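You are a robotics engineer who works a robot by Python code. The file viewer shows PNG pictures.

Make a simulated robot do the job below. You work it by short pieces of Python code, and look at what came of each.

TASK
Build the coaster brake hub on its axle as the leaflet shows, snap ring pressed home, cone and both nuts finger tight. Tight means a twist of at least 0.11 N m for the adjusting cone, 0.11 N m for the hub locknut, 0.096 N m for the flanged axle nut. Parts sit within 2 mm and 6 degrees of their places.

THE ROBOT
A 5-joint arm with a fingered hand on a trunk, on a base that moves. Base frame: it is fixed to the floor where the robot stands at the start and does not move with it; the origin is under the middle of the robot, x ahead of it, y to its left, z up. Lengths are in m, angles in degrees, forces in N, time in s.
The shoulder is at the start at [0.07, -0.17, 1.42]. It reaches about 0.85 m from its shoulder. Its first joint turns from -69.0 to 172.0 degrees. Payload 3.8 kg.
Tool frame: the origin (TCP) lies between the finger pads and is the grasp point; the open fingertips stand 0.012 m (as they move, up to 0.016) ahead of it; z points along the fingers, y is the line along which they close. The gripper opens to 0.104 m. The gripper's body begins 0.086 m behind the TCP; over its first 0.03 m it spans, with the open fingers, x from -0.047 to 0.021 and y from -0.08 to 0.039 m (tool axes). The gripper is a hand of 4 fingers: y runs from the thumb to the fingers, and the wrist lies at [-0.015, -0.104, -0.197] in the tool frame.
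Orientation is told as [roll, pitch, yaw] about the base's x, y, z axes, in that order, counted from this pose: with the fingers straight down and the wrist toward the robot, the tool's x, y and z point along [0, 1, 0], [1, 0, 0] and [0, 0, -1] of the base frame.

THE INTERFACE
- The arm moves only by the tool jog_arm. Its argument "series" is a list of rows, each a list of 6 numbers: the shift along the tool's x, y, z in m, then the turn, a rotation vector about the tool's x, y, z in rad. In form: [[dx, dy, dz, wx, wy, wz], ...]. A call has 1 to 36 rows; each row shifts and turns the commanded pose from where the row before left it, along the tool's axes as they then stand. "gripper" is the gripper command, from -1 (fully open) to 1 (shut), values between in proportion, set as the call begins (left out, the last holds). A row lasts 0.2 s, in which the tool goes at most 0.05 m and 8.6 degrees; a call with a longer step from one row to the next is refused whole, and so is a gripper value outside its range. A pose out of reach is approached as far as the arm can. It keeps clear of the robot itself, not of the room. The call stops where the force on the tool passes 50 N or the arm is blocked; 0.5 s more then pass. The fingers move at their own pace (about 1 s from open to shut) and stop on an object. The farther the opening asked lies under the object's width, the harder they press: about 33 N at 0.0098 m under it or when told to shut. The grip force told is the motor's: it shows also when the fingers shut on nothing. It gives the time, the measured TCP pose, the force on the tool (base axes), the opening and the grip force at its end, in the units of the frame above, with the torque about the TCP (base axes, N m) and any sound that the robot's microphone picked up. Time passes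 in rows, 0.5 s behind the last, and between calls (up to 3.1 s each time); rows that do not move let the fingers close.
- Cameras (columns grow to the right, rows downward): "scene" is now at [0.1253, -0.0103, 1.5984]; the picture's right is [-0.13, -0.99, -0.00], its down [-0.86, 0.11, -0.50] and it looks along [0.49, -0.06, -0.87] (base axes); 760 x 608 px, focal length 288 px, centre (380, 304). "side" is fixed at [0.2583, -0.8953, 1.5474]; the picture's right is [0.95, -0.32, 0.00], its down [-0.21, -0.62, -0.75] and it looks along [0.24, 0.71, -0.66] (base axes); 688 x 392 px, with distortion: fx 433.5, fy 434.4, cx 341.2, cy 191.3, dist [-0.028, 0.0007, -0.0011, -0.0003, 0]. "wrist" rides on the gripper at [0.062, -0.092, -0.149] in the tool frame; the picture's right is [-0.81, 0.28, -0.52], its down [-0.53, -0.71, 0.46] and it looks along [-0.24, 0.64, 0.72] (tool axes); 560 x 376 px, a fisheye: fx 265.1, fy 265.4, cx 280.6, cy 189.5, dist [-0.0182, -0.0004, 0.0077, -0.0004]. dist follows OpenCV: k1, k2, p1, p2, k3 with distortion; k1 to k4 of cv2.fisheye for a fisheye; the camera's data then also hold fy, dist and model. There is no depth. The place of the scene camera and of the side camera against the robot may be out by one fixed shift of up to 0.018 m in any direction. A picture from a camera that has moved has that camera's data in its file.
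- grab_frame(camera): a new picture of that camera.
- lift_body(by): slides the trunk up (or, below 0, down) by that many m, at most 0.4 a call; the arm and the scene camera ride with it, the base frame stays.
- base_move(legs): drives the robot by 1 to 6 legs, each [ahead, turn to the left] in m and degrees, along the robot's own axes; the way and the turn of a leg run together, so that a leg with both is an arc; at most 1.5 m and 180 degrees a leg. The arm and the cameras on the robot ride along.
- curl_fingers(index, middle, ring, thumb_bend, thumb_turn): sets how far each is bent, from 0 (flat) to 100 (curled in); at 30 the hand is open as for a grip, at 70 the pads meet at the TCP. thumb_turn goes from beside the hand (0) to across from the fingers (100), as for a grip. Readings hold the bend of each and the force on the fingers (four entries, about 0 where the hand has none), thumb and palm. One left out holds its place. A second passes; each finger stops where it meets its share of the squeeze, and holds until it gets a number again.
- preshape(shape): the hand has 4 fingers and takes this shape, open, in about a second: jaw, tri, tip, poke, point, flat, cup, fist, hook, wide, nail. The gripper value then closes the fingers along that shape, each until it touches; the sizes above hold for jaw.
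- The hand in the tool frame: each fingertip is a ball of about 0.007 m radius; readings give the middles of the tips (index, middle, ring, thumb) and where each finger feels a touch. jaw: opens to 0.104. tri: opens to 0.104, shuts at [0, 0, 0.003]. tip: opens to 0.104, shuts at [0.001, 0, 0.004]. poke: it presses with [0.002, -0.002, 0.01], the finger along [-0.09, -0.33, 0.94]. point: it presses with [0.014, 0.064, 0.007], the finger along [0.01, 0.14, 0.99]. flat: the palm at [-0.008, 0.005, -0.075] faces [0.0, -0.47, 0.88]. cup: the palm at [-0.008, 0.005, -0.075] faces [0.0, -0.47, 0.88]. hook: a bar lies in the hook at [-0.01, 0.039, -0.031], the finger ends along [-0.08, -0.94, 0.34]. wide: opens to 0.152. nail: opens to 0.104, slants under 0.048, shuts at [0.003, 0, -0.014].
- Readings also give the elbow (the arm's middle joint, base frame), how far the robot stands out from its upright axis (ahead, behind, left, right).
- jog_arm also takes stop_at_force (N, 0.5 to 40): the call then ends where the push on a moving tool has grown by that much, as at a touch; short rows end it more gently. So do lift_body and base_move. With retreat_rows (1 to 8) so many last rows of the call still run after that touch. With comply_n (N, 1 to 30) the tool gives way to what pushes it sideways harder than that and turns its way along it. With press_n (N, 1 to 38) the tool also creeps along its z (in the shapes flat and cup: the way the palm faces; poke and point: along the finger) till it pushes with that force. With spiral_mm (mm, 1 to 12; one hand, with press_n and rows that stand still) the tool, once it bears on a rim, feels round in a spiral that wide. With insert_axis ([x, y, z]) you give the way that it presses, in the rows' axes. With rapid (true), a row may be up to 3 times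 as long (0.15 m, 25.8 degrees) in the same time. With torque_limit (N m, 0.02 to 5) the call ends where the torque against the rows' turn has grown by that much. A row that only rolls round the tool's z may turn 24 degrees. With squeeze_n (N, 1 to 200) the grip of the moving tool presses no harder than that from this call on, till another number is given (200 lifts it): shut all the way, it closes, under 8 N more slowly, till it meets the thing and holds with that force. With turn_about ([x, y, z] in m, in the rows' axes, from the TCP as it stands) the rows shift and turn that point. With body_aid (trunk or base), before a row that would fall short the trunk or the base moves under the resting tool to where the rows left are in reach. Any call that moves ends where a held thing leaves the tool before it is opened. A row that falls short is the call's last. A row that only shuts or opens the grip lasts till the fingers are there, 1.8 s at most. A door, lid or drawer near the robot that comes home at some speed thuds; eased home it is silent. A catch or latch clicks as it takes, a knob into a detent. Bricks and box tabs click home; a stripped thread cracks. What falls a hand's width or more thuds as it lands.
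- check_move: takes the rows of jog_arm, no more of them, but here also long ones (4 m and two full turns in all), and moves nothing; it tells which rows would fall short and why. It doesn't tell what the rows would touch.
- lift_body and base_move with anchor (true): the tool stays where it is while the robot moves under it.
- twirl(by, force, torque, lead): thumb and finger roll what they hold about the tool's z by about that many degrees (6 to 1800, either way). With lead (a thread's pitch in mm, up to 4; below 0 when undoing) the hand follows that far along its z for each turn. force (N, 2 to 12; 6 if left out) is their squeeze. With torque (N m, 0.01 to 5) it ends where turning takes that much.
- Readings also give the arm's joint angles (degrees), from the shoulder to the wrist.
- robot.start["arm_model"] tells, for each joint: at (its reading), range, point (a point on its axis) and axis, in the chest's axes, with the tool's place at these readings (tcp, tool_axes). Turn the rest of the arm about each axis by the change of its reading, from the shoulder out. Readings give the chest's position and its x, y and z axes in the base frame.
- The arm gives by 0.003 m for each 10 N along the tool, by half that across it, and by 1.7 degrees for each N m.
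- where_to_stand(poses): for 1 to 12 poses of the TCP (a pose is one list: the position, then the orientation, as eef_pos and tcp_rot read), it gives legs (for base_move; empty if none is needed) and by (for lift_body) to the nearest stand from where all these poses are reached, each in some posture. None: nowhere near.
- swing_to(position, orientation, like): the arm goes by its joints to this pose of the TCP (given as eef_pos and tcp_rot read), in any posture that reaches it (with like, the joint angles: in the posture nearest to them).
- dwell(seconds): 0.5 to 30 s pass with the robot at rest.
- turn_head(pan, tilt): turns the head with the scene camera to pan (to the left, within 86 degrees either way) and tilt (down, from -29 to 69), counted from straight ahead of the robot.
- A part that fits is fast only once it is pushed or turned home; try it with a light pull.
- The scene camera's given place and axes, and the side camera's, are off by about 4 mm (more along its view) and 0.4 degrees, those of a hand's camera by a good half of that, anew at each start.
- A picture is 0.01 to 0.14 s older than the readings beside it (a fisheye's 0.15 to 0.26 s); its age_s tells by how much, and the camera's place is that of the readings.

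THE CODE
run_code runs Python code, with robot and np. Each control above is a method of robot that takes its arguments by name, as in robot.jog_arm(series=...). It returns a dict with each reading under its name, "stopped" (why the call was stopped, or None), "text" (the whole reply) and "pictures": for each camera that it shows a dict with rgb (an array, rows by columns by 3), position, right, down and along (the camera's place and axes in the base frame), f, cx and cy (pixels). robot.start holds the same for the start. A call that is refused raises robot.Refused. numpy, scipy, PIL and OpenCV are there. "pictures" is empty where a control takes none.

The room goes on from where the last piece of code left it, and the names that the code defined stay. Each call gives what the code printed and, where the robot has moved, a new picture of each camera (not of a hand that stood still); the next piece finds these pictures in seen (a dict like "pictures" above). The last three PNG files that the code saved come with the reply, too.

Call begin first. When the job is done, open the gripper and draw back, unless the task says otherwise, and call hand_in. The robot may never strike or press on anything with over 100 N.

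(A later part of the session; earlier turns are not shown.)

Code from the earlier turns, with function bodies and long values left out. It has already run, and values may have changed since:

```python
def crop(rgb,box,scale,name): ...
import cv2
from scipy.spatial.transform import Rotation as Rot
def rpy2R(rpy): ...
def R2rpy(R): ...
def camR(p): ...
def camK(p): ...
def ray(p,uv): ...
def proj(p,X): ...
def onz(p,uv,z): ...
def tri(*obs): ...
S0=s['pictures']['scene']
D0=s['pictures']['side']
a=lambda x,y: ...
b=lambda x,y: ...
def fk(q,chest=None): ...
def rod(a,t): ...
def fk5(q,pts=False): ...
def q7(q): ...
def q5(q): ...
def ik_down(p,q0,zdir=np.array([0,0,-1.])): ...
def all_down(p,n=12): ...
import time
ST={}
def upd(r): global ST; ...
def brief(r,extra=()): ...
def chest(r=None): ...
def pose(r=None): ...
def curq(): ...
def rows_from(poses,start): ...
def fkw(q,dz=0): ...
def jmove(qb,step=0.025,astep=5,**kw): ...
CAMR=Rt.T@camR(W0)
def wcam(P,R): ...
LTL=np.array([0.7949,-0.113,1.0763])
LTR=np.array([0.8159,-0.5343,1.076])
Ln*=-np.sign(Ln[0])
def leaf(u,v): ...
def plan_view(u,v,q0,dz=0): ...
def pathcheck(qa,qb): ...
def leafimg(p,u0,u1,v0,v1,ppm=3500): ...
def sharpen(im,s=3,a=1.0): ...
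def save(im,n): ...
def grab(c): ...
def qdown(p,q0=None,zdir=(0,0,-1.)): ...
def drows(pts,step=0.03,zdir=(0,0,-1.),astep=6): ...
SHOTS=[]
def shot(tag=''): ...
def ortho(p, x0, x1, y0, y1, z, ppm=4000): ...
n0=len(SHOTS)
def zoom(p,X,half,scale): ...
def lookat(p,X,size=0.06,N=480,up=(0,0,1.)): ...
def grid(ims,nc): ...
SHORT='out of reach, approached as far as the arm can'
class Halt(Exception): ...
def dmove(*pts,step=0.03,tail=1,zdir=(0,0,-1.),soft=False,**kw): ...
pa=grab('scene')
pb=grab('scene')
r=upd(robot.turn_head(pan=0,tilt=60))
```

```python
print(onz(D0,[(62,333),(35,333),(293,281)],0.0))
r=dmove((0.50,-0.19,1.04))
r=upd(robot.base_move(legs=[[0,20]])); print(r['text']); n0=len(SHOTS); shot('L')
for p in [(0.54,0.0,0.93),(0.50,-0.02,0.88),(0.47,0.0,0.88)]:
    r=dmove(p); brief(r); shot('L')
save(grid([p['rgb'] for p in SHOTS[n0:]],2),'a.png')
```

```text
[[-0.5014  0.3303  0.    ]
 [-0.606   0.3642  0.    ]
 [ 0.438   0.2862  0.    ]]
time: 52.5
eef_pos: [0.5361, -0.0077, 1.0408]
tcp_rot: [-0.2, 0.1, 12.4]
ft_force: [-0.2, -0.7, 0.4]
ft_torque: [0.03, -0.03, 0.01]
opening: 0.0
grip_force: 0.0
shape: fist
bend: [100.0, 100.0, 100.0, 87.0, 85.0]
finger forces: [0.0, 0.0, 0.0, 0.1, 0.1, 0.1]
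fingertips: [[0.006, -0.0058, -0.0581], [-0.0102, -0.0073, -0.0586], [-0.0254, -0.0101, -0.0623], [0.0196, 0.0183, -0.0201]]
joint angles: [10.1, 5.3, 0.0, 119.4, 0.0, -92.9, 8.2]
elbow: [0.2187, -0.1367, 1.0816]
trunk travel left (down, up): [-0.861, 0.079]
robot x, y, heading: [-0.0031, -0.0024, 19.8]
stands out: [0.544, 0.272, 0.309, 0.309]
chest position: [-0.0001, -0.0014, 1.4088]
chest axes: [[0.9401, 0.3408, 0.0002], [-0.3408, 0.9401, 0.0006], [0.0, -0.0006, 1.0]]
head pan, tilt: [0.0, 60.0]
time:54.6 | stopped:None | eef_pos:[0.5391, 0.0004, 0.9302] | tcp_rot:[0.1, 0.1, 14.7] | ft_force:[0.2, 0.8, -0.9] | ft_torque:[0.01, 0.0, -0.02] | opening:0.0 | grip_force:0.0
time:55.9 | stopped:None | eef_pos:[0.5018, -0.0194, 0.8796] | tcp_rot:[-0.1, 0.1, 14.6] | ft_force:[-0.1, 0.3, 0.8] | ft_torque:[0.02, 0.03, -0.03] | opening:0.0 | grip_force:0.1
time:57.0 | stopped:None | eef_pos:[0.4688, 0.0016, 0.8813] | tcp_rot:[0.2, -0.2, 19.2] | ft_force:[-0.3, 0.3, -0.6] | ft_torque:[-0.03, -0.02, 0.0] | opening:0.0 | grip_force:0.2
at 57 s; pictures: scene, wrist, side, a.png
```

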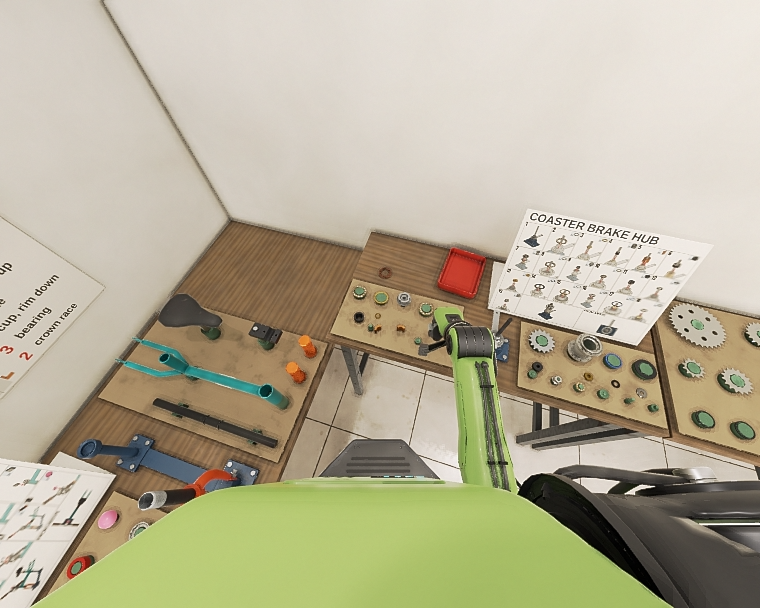

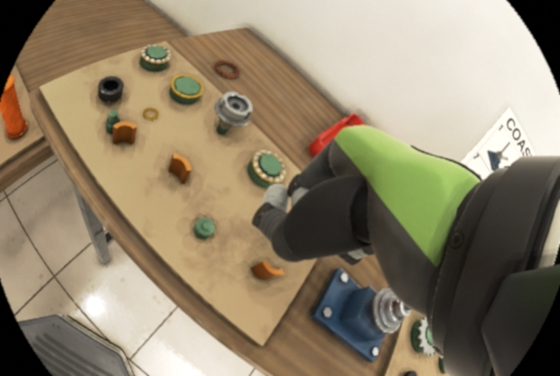

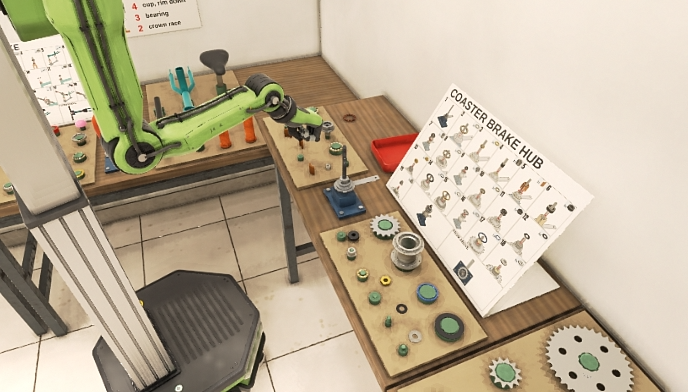

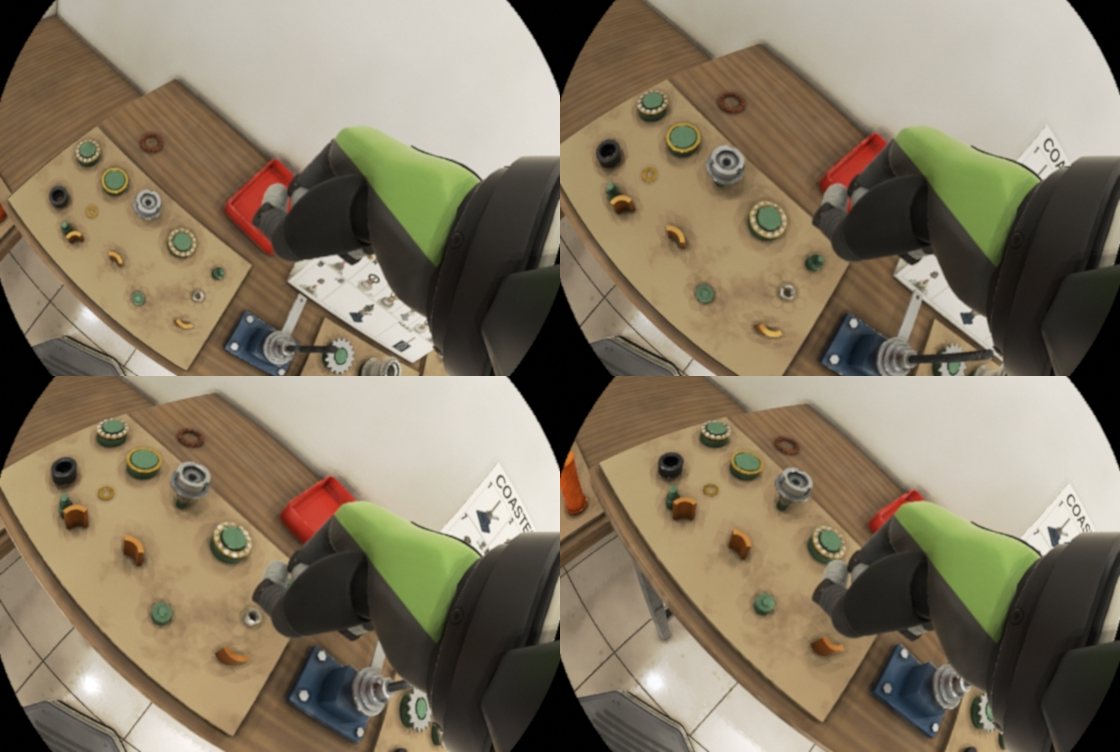

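```python
r=dmove((0.48,0.0,0.95))
r=upd(robot.base_move(legs=[[0,20]])); brief(r,['robot x, y, heading']); n0=len(SHOTS); shot('L2')
for p in [(0.56,0.20,0.92),(0.51,0.21,0.885),(0.45,0.19,0.88),(0.46,0.10,0.88),(0.53,0.06,0.90)]:
    r=dmove(p); brief(r); shot('L2')
save(grid([p['rgb'] for p in SHOTS[n0:]],2),'a.png')
```

```text
time:59.6 | stopped:None | eef_pos:[0.4524, 0.1614, 0.9481] | tcp_rot:[-0.1, -0.2, 38.2] | ft_force:[-0.6, 0.0, 0.4] | ft_torque:[0.0, 0.01, 0.0] | opening:0.0 | grip_force:0.1 | robot x, y, heading:[-0.0015, 0.0032, 40.2]
time:61.2 | stopped:None | eef_pos:[0.5607, 0.2006, 0.9203] | tcp_rot:[-0.2, 0.2, 31.8] | ft_force:[0.0, -0.7, 0.6] | ft_torque:[-0.01, -0.02, -0.01] | opening:0.0 | grip_force:0.1
time:62.2 | stopped:None | eef_pos:[0.5091, 0.2096, 0.8843] | tcp_rot:[0.0, -0.2, 38.1] | ft_force:[-0.3, 0.8, -0.1] | ft_torque:[-0.01, 0.0, -0.02] | opening:0.0 | grip_force:0.0
time:63.4 | stopped:None | eef_pos:[0.4505, 0.1913, 0.879] | tcp_rot:[0.0, 0.2, 41.9] | ft_force:[0.6, 0.0, -0.4] | ft_torque:[-0.02, 0.0, -0.01] | opening:0.0 | grip_force:0.2
time:65.2 | stopped:None | eef_pos:[0.4605, 0.1006, 0.8787] | tcp_rot:[0.2, -0.4, 29.6] | ft_force:[-0.1, -0.6, -0.5] | ft_torque:[-0.01, 0.02, 0.02] | opening:0.0 | grip_force:0.0
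time:66.5 | stopped:None | eef_pos:[0.5287, 0.0593, 0.9019] | tcp_rot:[-0.1, 0.3, 15.4] | ft_force:[0.4, -0.2, 0.7] | ft_torque:[0.02, 0.02, -0.02] | opening:0.0 | grip_force:0.1
at 66 s; pictures: scene, wrist, side, a.png
```

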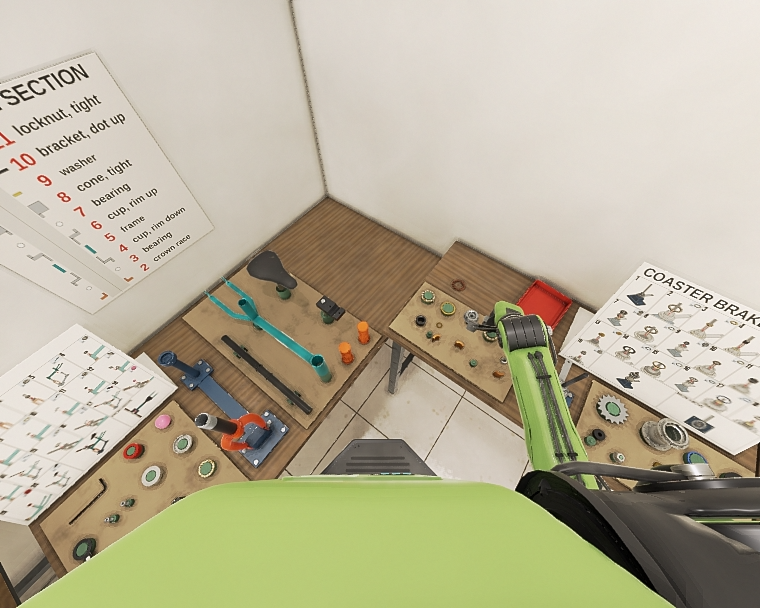

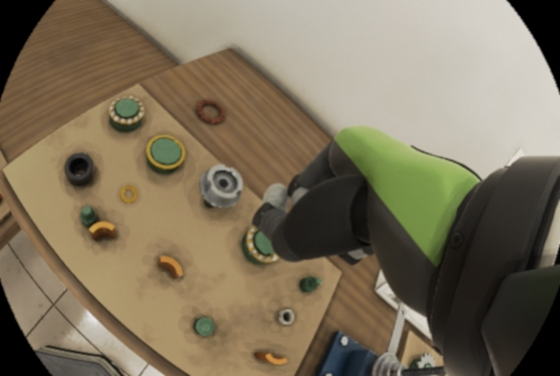

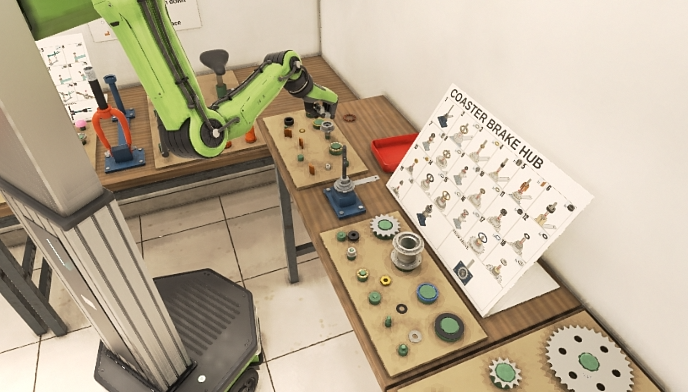

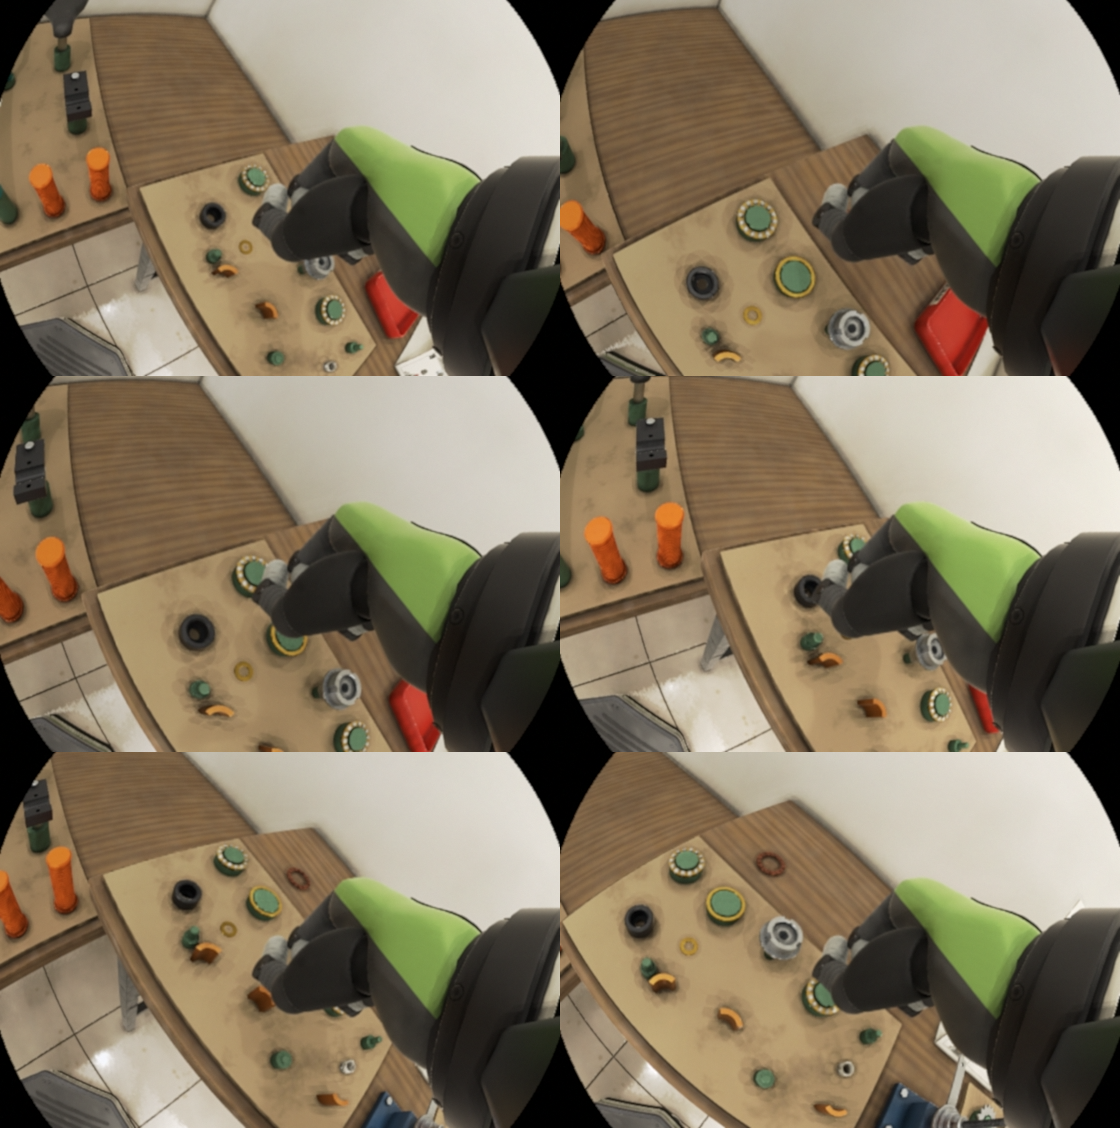

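```python
def mkmask(poly):
    m=np.zeros((376,560),np.uint8); cv2.circle(m,(281,189),272,255,-1); m[:3]=0;m[-3:]=0;m[:,:3]=0
    cv2.fillPoly(m,[np.array(poly,np.int32)],0); return m
FIST=mkmask([(245,215),(262,185),(285,172),(330,122),(365,118),(470,168),(560,150),(560,376),(430,376),(420,310),(370,266),(340,272),(275,266)])
def gray(p):
    if 'g' not in p: p['g']=cv2.cvtColor(np.asarray(p['rgb']).astype(np.uint8),cv2.COLOR_RGB2GRAY).astype(np.float32)
    return p['g']
def patch(p,X,e1,e2,n,d,mask=None):
    g=(np.arange(n)-(n-1)/2)*d; U,V=np.meshgrid(g,g)
    uv=proj(p,X+U.reshape(-1,1)*e1+V.reshape(-1,1)*e2).reshape(n,n,2).astype(np.float32)
    im=cv2.remap(gray(p),uv[...,0],uv[...,1],cv2.INTER_CUBIC)
    ok=None if mask is None else cv2.remap(mask,uv[...,0],uv[...,1],cv2.INTER_NEAREST)>0
    return im,ok
def subpk(c):
    _,mx,_,(x,y)=cv2.minMaxLoc(c)
    if x in(0,c.shape[1]-1) or y in(0,c.shape[0]-1): return None
    g=np.array([c[y,x+1]-c[y,x-1],c[y+1,x]-c[y-1,x]])/2
    hxy=(c[y+1,x+1]-c[y+1,x-1]-c[y-1,x+1]+c[y-1,x-1])/4
    H=np.array([[c[y,x+1]-2*mx+c[y,x-1],hxy],[hxy,c[y+1,x]-2*mx+c[y-1,x]]])
    ev=np.linalg.eigvalsh(-H)
    if ev[0]<=0.12*ev[1]: return None
    o=-np.linalg.solve(H,g)
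    if np.abs(o).max()>1.2: return None
    return np.array([x,y])+o-(np.array(c.shape[::-1])-1)/2,mx
def pxres(p,X,e1,e2):
    uv=proj(p,[X,X+0.001*e1,X+0.001*e2]); return np.linalg.svd(np.array([uv[1]-uv[0],uv[2]-uv[0]]))[1][1]
def match(p,f,mask,srch=14,mincc=0.85):
    X,e1,e2,T=f['X'],f['e1'],f['e2'],f['T']; n=T.shape[0]; d=f['d']
    if (X-p['position'])@p['along']<0.03: return None
    u,v=proj(p,X)
    if not(0<u<559 and 0<v<375) or not mask[int(v),int(u)] or pxres(p,X,e1,e2)<0.6: return None
    I,ok=patch(p,X,e1,e2,n+2*srch,d,mask)
    pk=subpk(cv2.matchTemplate(I,T,cv2.TM_CCOEFF_NORMED))
    if pk is None or pk[1]<mincc: return None
    o=np.round(pk[0]).astype(int)+srch
    if not ok[o[1]:o[1]+n,o[0]:o[0]+n].all(): return None
    return proj(p,X+d*(pk[0][0]*e1+pk[0][1]*e2))
ex=np.array([1.,0,0]);ey=np.array([0,1.,0]);ez=np.array([0,0,1.])
leu=(LTR-LTL)/np.linalg.norm(LTR-LTL); lev=np.cross(leu,Ln); 
def seeds(shots,mind=0.009):
    F=[]
    for i,p in enumerate(shots):
        g=gray(p); c=cv2.goodFeaturesToTrack(cv2.GaussianBlur(g,(0,0),1.0),300,0.002,7,mask=cv2.erode(p.get('mask',FIST),np.ones((15,15),np.uint8)),blockSize=7)
        for uv in c.reshape(-1,2):
            d=ray(p,uv); t=((LTL-p['position'])@Ln)/(d@Ln); X=p['position']+t*d
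            if t>0 and 0<(X-LTL)@leu<0.422 and 0.82<X[2]<1.07: e1,e2=leu,lev
            else:
                if d[2]>-0.2: continue
                X=onz(p,uv,0.819); e1,e2=ex,ey
                if not(0.40<X[0]<0.8 and -0.6<X[1]<0.32): continue
            res=pxres(p,X,e1,e2)
            if res<0.8: continue
            T,ok=patch(p,X,e1,e2,31,0.0006,p.get('mask',FIST))
            if ok.all(): F.append(dict(X=X,e1=e1,e2=e2,T=T,d=0.0006,res=res,src=i))
    F.sort(key=lambda f:-f['res']); K=[]
    for f in F:
        if all(np.linalg.norm(f['X']-k['X'])>mind for k in K): K.append(f)
    return K
t0=time.time()
FE=seeds(SHOTS); OBS=[]
for j,f in enumerate(FE):
    o=[(i,j,m) for i,p in enumerate(SHOTS) for m in [match(p,f,FIST)] if m is not None]
    if len(o)>=3: OBS+=o
print(len(FE),len(OBS),len(set(o[1] for o in OBS)),np.bincount([o[0] for o in OBS]),time.time()-t0)
for p in SHOTS[:5]: print(p['R'].T@(p['position']-p['P']),Rot.from_matrix(CAMR.T@p['R'].T@camR(p)).as_rotvec(degrees=True))
```

```text
731 2046 394 [180 168  67  38  96 150 142 150 105  60  32  41  45  30  90  76  91  77  69  67  43  42  32  63  92] 32.03340792655945
[ 0.0613 -0.0928 -0.1492] [0.0087 0.0761 0.0253]
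[ 0.0619 -0.0915 -0.1475] [ 0.0683  0.0342 -0.0146]
[ 0.0616 -0.0935 -0.149 ] [ 0.1065  0.0007 -0.0355]
[ 0.0602 -0.0927 -0.1487] [ 0.0717  0.076  -0.0218]
[ 0.062  -0.0917 -0.1481] [-0.0345 -0.0382 -0.0141]
at 66 s; pictures: none, as the robot has not moved
```

```python
from scipy.sparse import lil_matrix
def corr(p,e,w=None):
    """e: mount correction in camera axes (t,rv); w: per-shot correction (t world, rv world)"""
    R=camR(p); pos=p['position']+R@e[:3]; R=R@Rot.from_rotvec(e[3:6]).as_matrix()
    if w is not None: pos=pos+w[:3]; R=Rot.from_rotvec(w[3:]).as_matrix()@R
    d={k:v for k,v in p.items()}; d.update(position=pos,right=R[:,0],down=R[:,1],along=R[:,2]); return d
def BA(shots,FE,OBS,sp=0.0005,sr=0.002,nfev=30):
    ids=sorted(set(o[1] for o in OBS)); ix={j:k for k,j in enumerate(ids)}; ns=len(shots)
    by=[[o for o in OBS if o[0]==i] for i in range(ns)]
    J=[np.array([ix[o[1]] for o in b],int) for b in by]; UV=[np.array([o[2] for o in b]).reshape(-1,2) for b in by]
    x0=np.r_[np.zeros(6+6*ns),np.array([FE[j]['X'] for j in ids]).ravel()]
    sg=np.r_[[0.003]*3,[0.005]*3,np.tile([sp]*3+[sr]*3,ns)]
    def f(x):
        X=x[6+6*ns:].reshape(-1,3); out=[]
        for i in range(ns):
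            if len(J[i]): out.append(((proj(corr(shots[i],x[:6],x[6+6*i:12+6*i]),X[J[i]])-UV[i])/0.2).ravel())
        out=np.concatenate(out); out=np.sign(out)*np.sqrt(2*np.log1p(out**2/2))
        return np.r_[out,x[:6+6*ns]/sg]
    m=len(f(x0)); Sp=lil_matrix((m,len(x0)),dtype=int); k=0
    for i in range(ns):
        for j in J[i]:
            Sp[k:k+2,:6]=1; Sp[k:k+2,6+6*i:12+6*i]=1; Sp[k:k+2,6+6*ns+3*j:9+6*ns+3*j]=1; k+=2
    for a_ in range(6+6*ns): Sp[k+a_,a_]=1
    from scipy.optimize._numdiff import approx_derivative,group_columns
    import scipy.sparse as ssp, scipy.sparse.linalg as spl
    grp=group_columns(Sp); x=x0; lam=1e-3; r0=f(x)
    for it in range(nfev):
        Jm=approx_derivative(f,x,method='2-point',abs_step=1e-7,sparsity=(Sp,grp)); H=(Jm.T@Jm).tocsc(); g=Jm.T@r0
        for _ in range(8):
            dx=-spl.spsolve(H+lam*ssp.diags(H.diagonal()+1e-3),g); r1=f(x+dx)
            if r1@r1<r0@r0: x=x+dx; r0=r1; lam/=10; break
            lam*=10
    print('cost',r0@r0,'median |res|',np.median(np.abs(r0[:k]))*0.2, 'sd',np.sqrt(np.diag(np.linalg.inv(H.toarray()+1e-3*np.eye(len(x))))[:6])*1000)
    return x[:6],x[6:6+6*ns].reshape(-1,6),dict(zip(ids,x[6+6*ns:].reshape(-1,3)))
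t0=time.time()
E,Wc,PX=BA(SHOTS,FE,OBS); print(E*1000); print(np.round(Wc*1000,2)); print(time.time()-t0)
```

```text
cost 5663.414020661178 median |res| 0.06516229832793645 sd [1.6148 1.4357 2.1878 1.0928 1.0352 1.193 ]
[ 1.115   0.6759  0.0941 -4.5185  1.676   2.585 ]
[[  1.28   0.16  -0.73   2.21  -1.98   2.44]
 [ -0.85   0.86  -0.04   2.76   5.05   0.57]
 [  0.41  -1.29  -0.58  -0.32  -0.71  -0.92]
 [  0.57   0.15   0.42  -1.36  -1.41   2.02]
 [ -1.31  -0.18   0.84  -3.27   0.04   0.2 ]
 [  0.05  -1.05   0.47   0.42  -0.5   -3.84]
 [ -0.6   -0.47   0.34   1.76   0.49  -0.35]
 [  0.99   1.76  -1.93   5.13   0.57   1.97]
 [ -0.45   0.35   1.17   0.88  -2.08  -0.17]
 [ -1.68   0.5    1.54  -0.88  -4.85   1.15]
 [  0.53  -2.41  -0.91  -6.04   0.2  -14.96]
 [  0.42  -0.53  -0.5   -1.77  -0.74   1.33]
 [  0.27  -0.22  -0.53  -1.47   0.22   2.18]
 [ -0.06   0.33   0.09   1.5    0.26   0.07]
 [  0.46   1.51  -0.62   3.62   1.42   2.19]
 [ -0.34   0.71  -0.32   1.62   0.93   2.85]
 [  0.64  -0.44  -0.34  -1.39  -1.73   1.06]
 [ -0.68   0.7    0.12  -0.84   0.41   2.45]
 [ -0.31  -0.01  -0.38  -0.27   0.34   0.62]
 [ -0.19   0.19  -0.66   0.37   1.81   1.61]
 [ -0.88  -0.15   0.79   0.01   2.34   0.41]
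 [  1.73  -0.45   0.76  -0.79  -8.08  -5.7 ]
 [ -0.42   0.35   0.54  -0.58   0.67  -0.45]
 [ -0.11   0.32   0.69  -0.84   0.13   0.56]
 [  0.63  -0.56  -0.21  -0.25   1.58   1.87]]
15.037193298339844
at 66 s; pictures: none, as the robot has not moved
```

```python
CS=[corr(p,E,w) for p,w in zip(SHOTS,Wc)]
for i,p in enumerate(CS): print(i,p['tag'],p['position'],end='; ')
P3=np.array(list(PX.values())); 
for n,m in [('Lboard',(P3[:,0]>0.42)&(P3[:,0]<0.6)&(P3[:,1]>-0.04)&(P3[:,1]<0.29)),('Rboard',(P3[:,0]>0.43)&(P3[:,0]<0.62)&(P3[:,1]<-0.22)&(P3[:,1]>-0.56)),('table',(P3[:,0]>0.64)&(P3[:,1]>0.05))]:
    print(n,np.round(np.sort(P3[m,2])[::3],4))
def vis(p,X,mask=FIST):
    if (np.array(X)-p['position'])@p['along']<0.02: return False
    u,v=proj(p,X); return 12<u<548 and 12<v<364 and mask[int(v)-10:int(v)+10,int(u)-10:int(u)+10].all()
def bestviews(X,n=4,shots=None):
    shots=shots or CS
    c=[(np.linalg.norm(p['position']-X),i) for i,p in enumerate(shots) if vis(p,X,p.get('mask',FIST))]; c.sort(); return [i for _,i in c[:n]]
def gridlines(im,x0,x1,y0,y1,ppm,step=0.02):
    im=im.copy()
    for x in np.arange(np.ceil(x0/step)*step,x1,step):
        v=int((x1-x)*ppm); cv2.line(im,(0,v),(12,v),(255,255,0),1); cv2.putText(im,'%.2f'%x,(14,v+4),0,0.4,(255,255,0),1)
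    for y in np.arange(np.ceil(y0/step)*step,y1,step):
        u=int((y1-y)*ppm); cv2.line(im,(u,0),(u,12),(255,255,0),1); cv2.putText(im,'%.2f'%y,(u-16,24),0,0.4,(255,255,0),1)
    return im
A=gridlines(ortho(CS[16],0.39,0.63,-0.07,0.32,0.83,3500),0.39,0.63,-0.07,0.32,3500); save(A,'a.png')
A=gridlines(ortho(CS[4],0.41,0.65,-0.59,-0.20,0.83,3500),0.41,0.65,-0.59,-0.20,3500); save(A,'b.png')
```

```text
0 R [ 0.4935 -0.2291  1.148 ]; 1 R [ 0.526  -0.2914  1.0981]; 2 R [ 0.5675 -0.41    1.0981]; 3 R [ 0.522  -0.4317  1.0497]; 4 R [ 0.4748 -0.3399  1.0494]; 5 R [ 0.4392 -0.2491  1.0486]; 6 R [ 0.3956 -0.1789  1.0675]; 7 A [ 0.4816 -0.1827  1.0789]; 8 A [ 0.382  -0.1506  1.049 ]; 9 A [ 0.3263 -0.1285  1.0499]; 10 A [ 0.3133 -0.0791  1.0704]; 11 A [ 0.3154 -0.0501  1.0688]; 12 A [ 0.3157 -0.0503  1.0708]; 13 A [ 0.3386 -0.1162  1.1799]; 14 A [ 0.4458 -0.1204  1.168 ]; 15 L [0.4327 0.0316 1.1896]; 16 L [0.4342 0.035  1.0778]; 17 L [0.3955 0.0159 1.0279]; 18 L [0.3611 0.0268 1.0287]; 19 L2 [0.3412 0.1537 1.096 ]; 20 L2 [0.4497 0.203  1.0688]; 21 L2 [0.3999 0.1989 1.0332]; 22 L2 [0.3427 0.1749 1.0285]; 23 L2 [0.3488 0.1066 1.0282]; 24 L2 [0.4246 0.0933 1.0502]; Lboard [0.804  0.8064 0.8071 0.8076 0.808  0.808  0.8084 0.8085 0.8087 0.8088 0.8089 0.809  0.809  0.8093 0.8094 0.8094 0.8099 0.8102 0.8107 0.8112 0.8115 0.8119
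 0.8121 0.8128 0.8135 0.8138 0.8145 0.8157 0.8183 0.8199 0.8219 0.823  0.8239 0.825  0.8259 0.8277 0.8308 0.8327 0.8339 0.8353]
Rboard [0.7998 0.8028 0.8087 0.8106 0.8127 0.814  0.8154 0.8155 0.8161 0.8168 0.8174 0.8187 0.8196 0.8226 0.8237 0.8289 0.8298 0.83   0.8301 0.8301 0.8303 0.8304
 0.8306 0.8311 0.8331]
table [-25086.1885]
at 66 s; pictures: a.png, b.png
```

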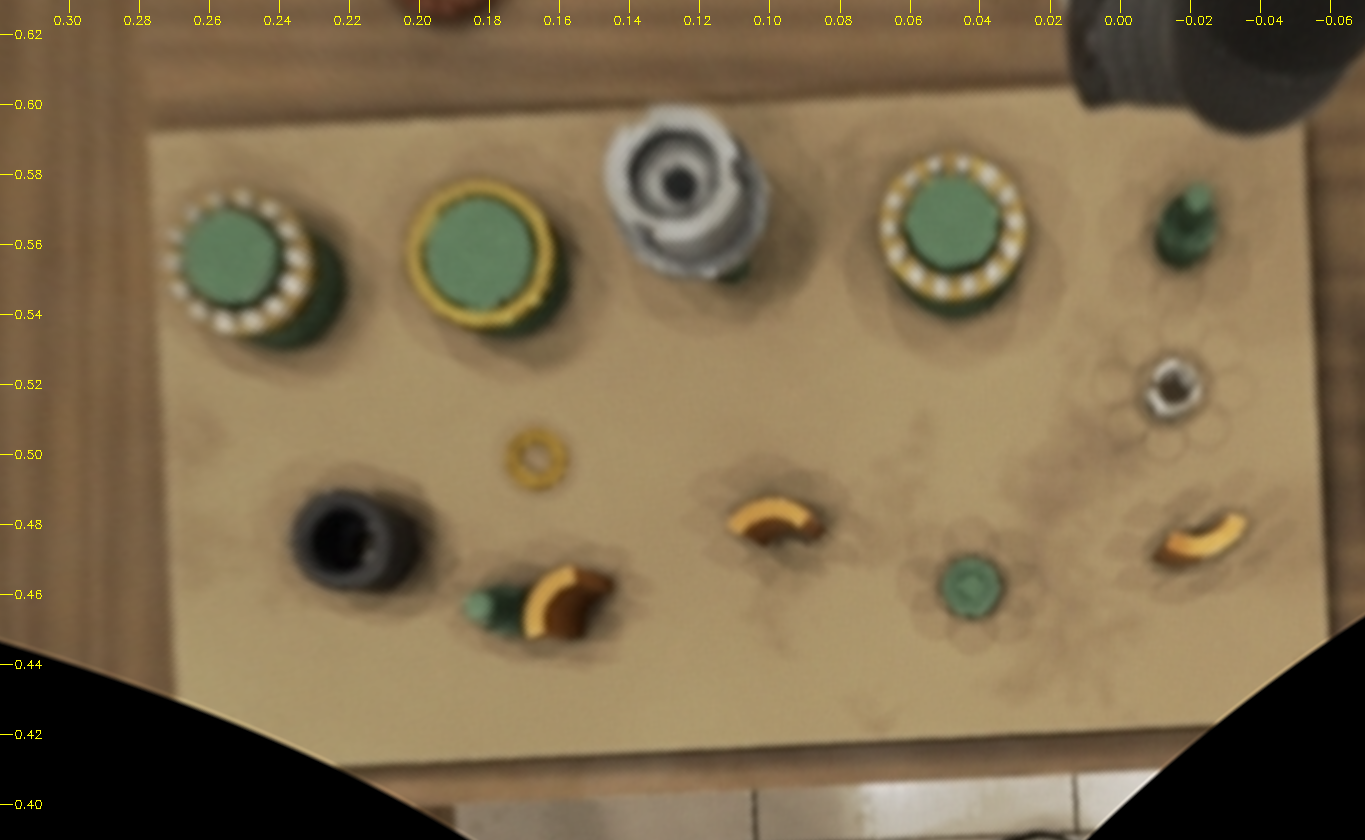

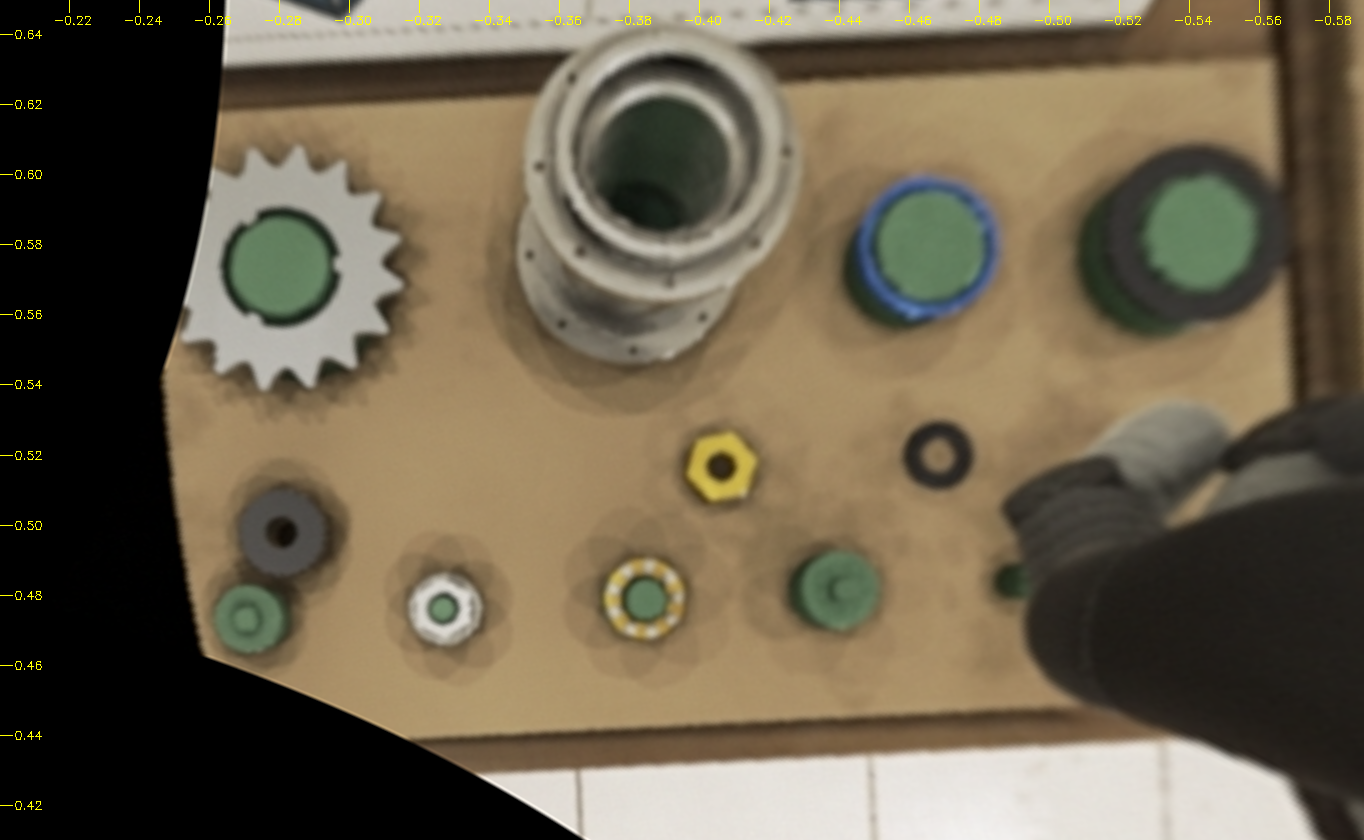

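```python
PARTS=dict(brgA=(0.555,0.249,0.828),spacer=(0.556,0.182,0.828),driver=(0.561,0.113,0.845),brgB=(0.564,0.047,0.828),spring=(0.525,-0.020,0.815),clutch=(0.476,0.222,0.817),brass=(0.504,0.178,0.81),
 shoe1=(0.459,0.163,0.822),shoe2=(0.483,0.102,0.822),shoe3=(0.478,-0.026,0.822),
 sprocket=(0.574,-0.280,0.829),shell=(0.580,-0.381,0.86),snap=(0.580,-0.466,0.829),cap=(0.583,-0.541,0.829),cone=(0.499,-0.278,0.817),flnut=(0.476,-0.327,0.83),brgS=(0.479,-0.384,0.829),locknut=(0.520,-0.411,0.813),lockw=(0.524,-0.480,0.81),axw=(0.525,-0.54,0.81))
def spreadviews(X,n=4):
    X=np.array(X); c=[i for i,p in enumerate(CS) if vis(p,X) and np.linalg.norm(p['position']-X)<0.36]
    d={i:(CS[i]['position']-X)/np.linalg.norm(CS[i]['position']-X) for i in c}
    out=[max(c,key=lambda i:d[i][2]-np.linalg.norm(CS[i]['position']-X))]
    while len(out)<min(n,len(c)): out.append(max([i for i in c if i not in out],key=lambda i:min(np.linalg.norm(d[i]-d[j]) for j in out)-1.5*np.linalg.norm(CS[i]['position']-X)))
    return out
def sheet(names,size,n=5,N=270):
    rows=[]
    for k,sz in zip(names,size):
        vs=spreadviews(PARTS[k],n); ims=[sharpen(lookat(CS[i],PARTS[k],sz,N),3) for i in vs]
        for im,i in zip(ims,vs): cv2.putText(im,f'{k} {i}',(3,14),0,0.5,(255,255,255),1)
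        ims+= [np.zeros((N,N,3),np.uint8)]*(n-len(ims)); rows.append(np.hstack(ims))
    return np.vstack(rows)
save(sheet(['brgA','brgB','driver','spring','clutch'],[.06,.06,.075,.04,.05]),'a.png')
save(sheet(['shoe1','shoe2','shoe3','spacer','brass'],[.05,.05,.05,.06,.04]),'b.png')
```

```text
at 66 s; pictures: a.png, b.png
```

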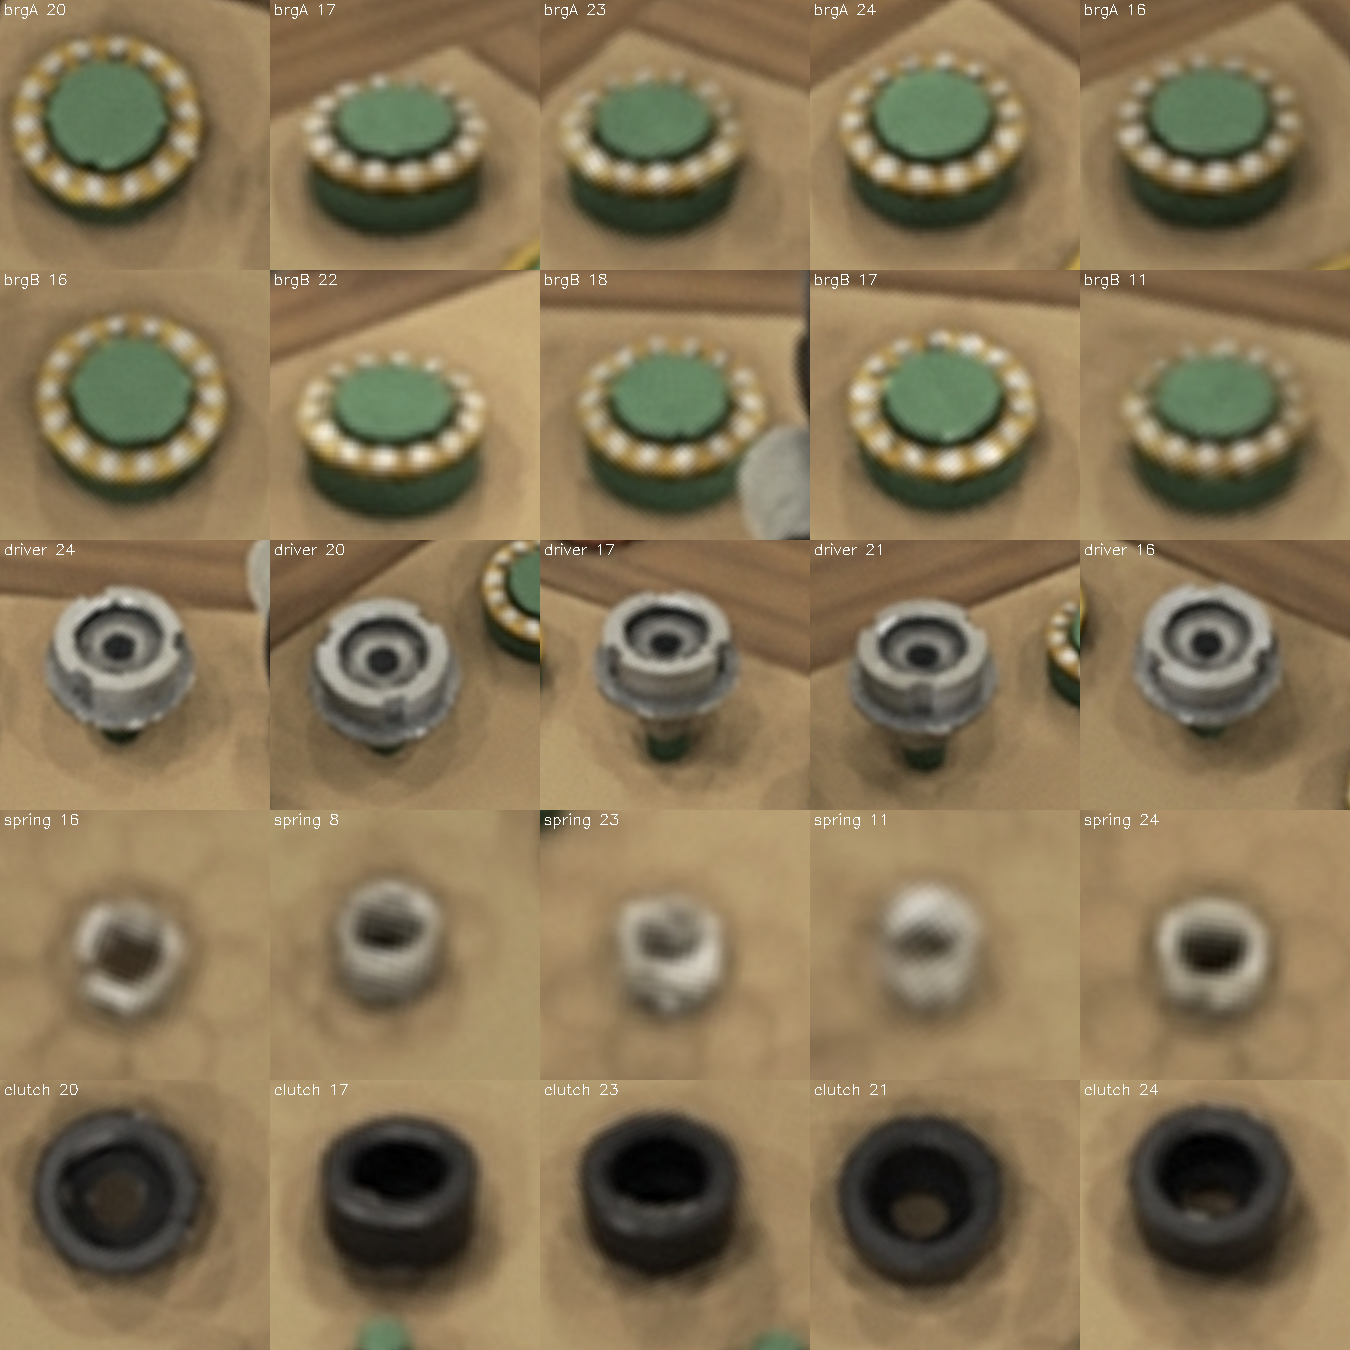

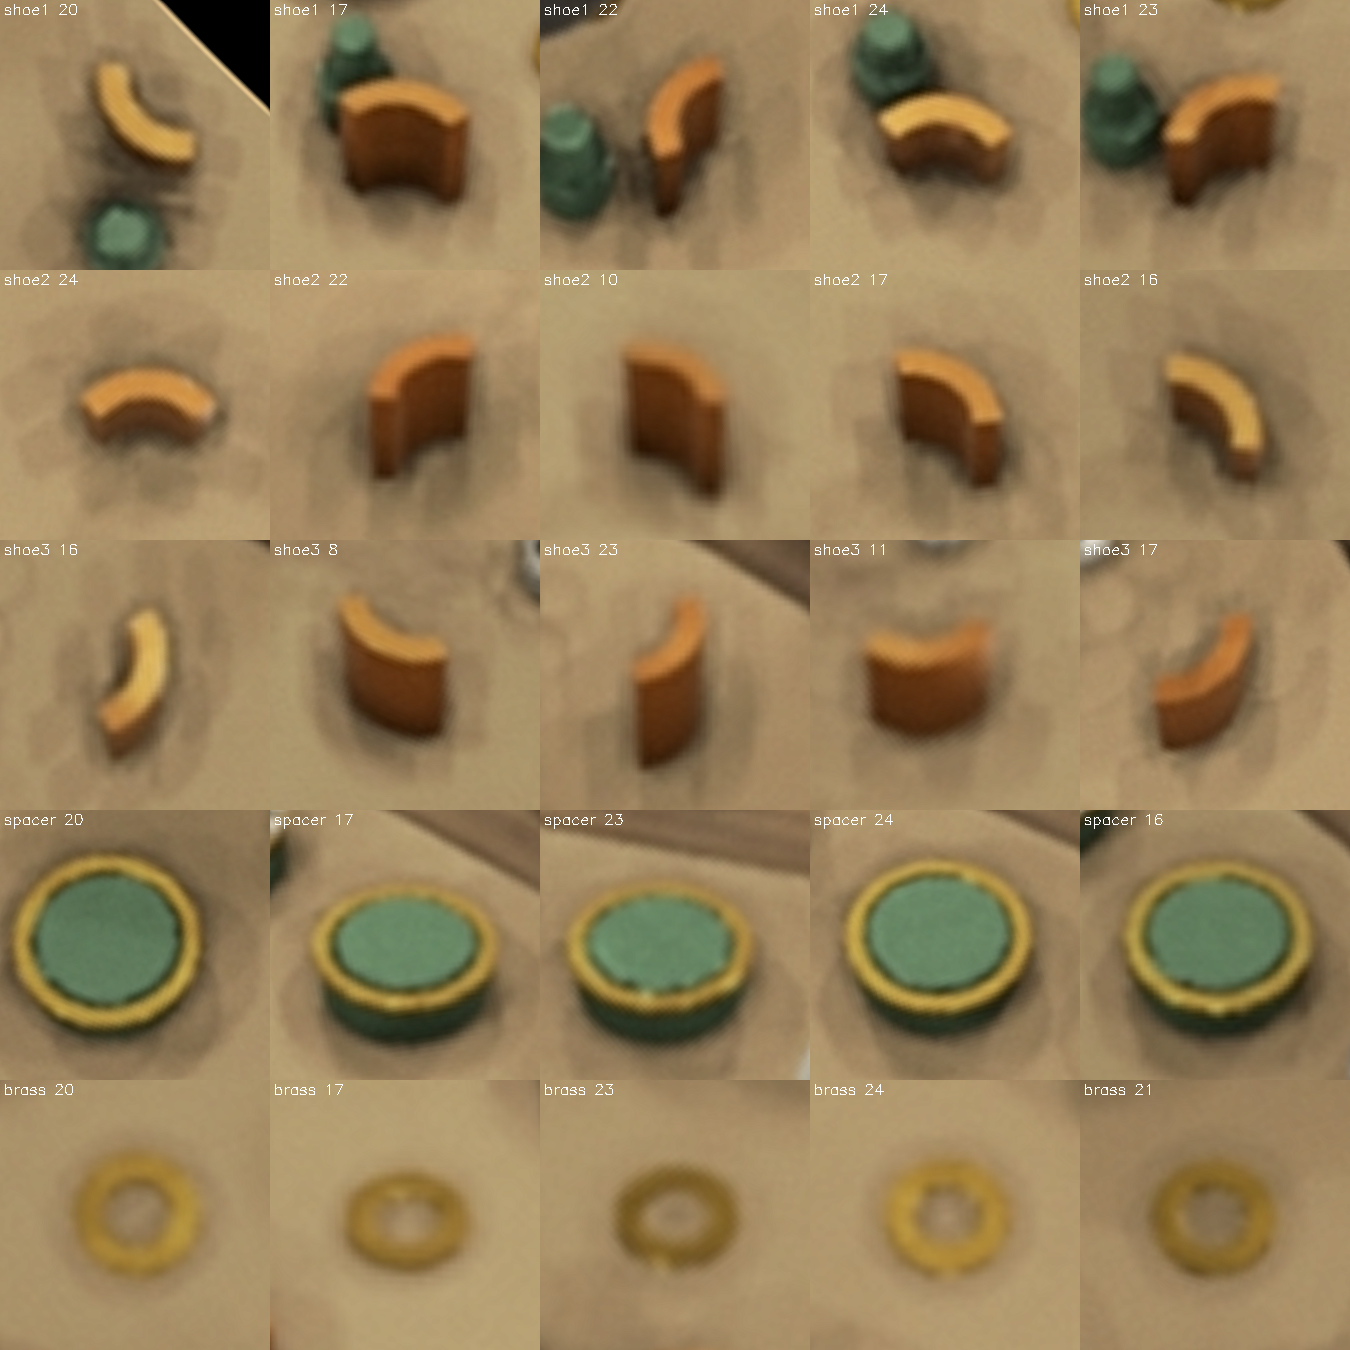

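```python
save(sheet(['shell','cone','flnut','locknut','brgS'],[.11,.04,.04,.04,.04]),'a.png')
save(sheet(['sprocket','snap','cap','lockw','axw'],[.08,.06,.07,.04,.04]),'b.png')
X=[0.510,-0.143,0.865]
ims=[]
for i in (7,8,9,6,14,17,18,15):
    im=sharpen(lookat(CS[i],X,0.06,340),4,1.5); cv2.putText(im,str(i),(3,14),0,0.5,(255,255,255),1); ims.append(im)
save(grid(ims,4),'c.png')
```

```text
at 66 s; pictures: a.png, b.png, c.png
```

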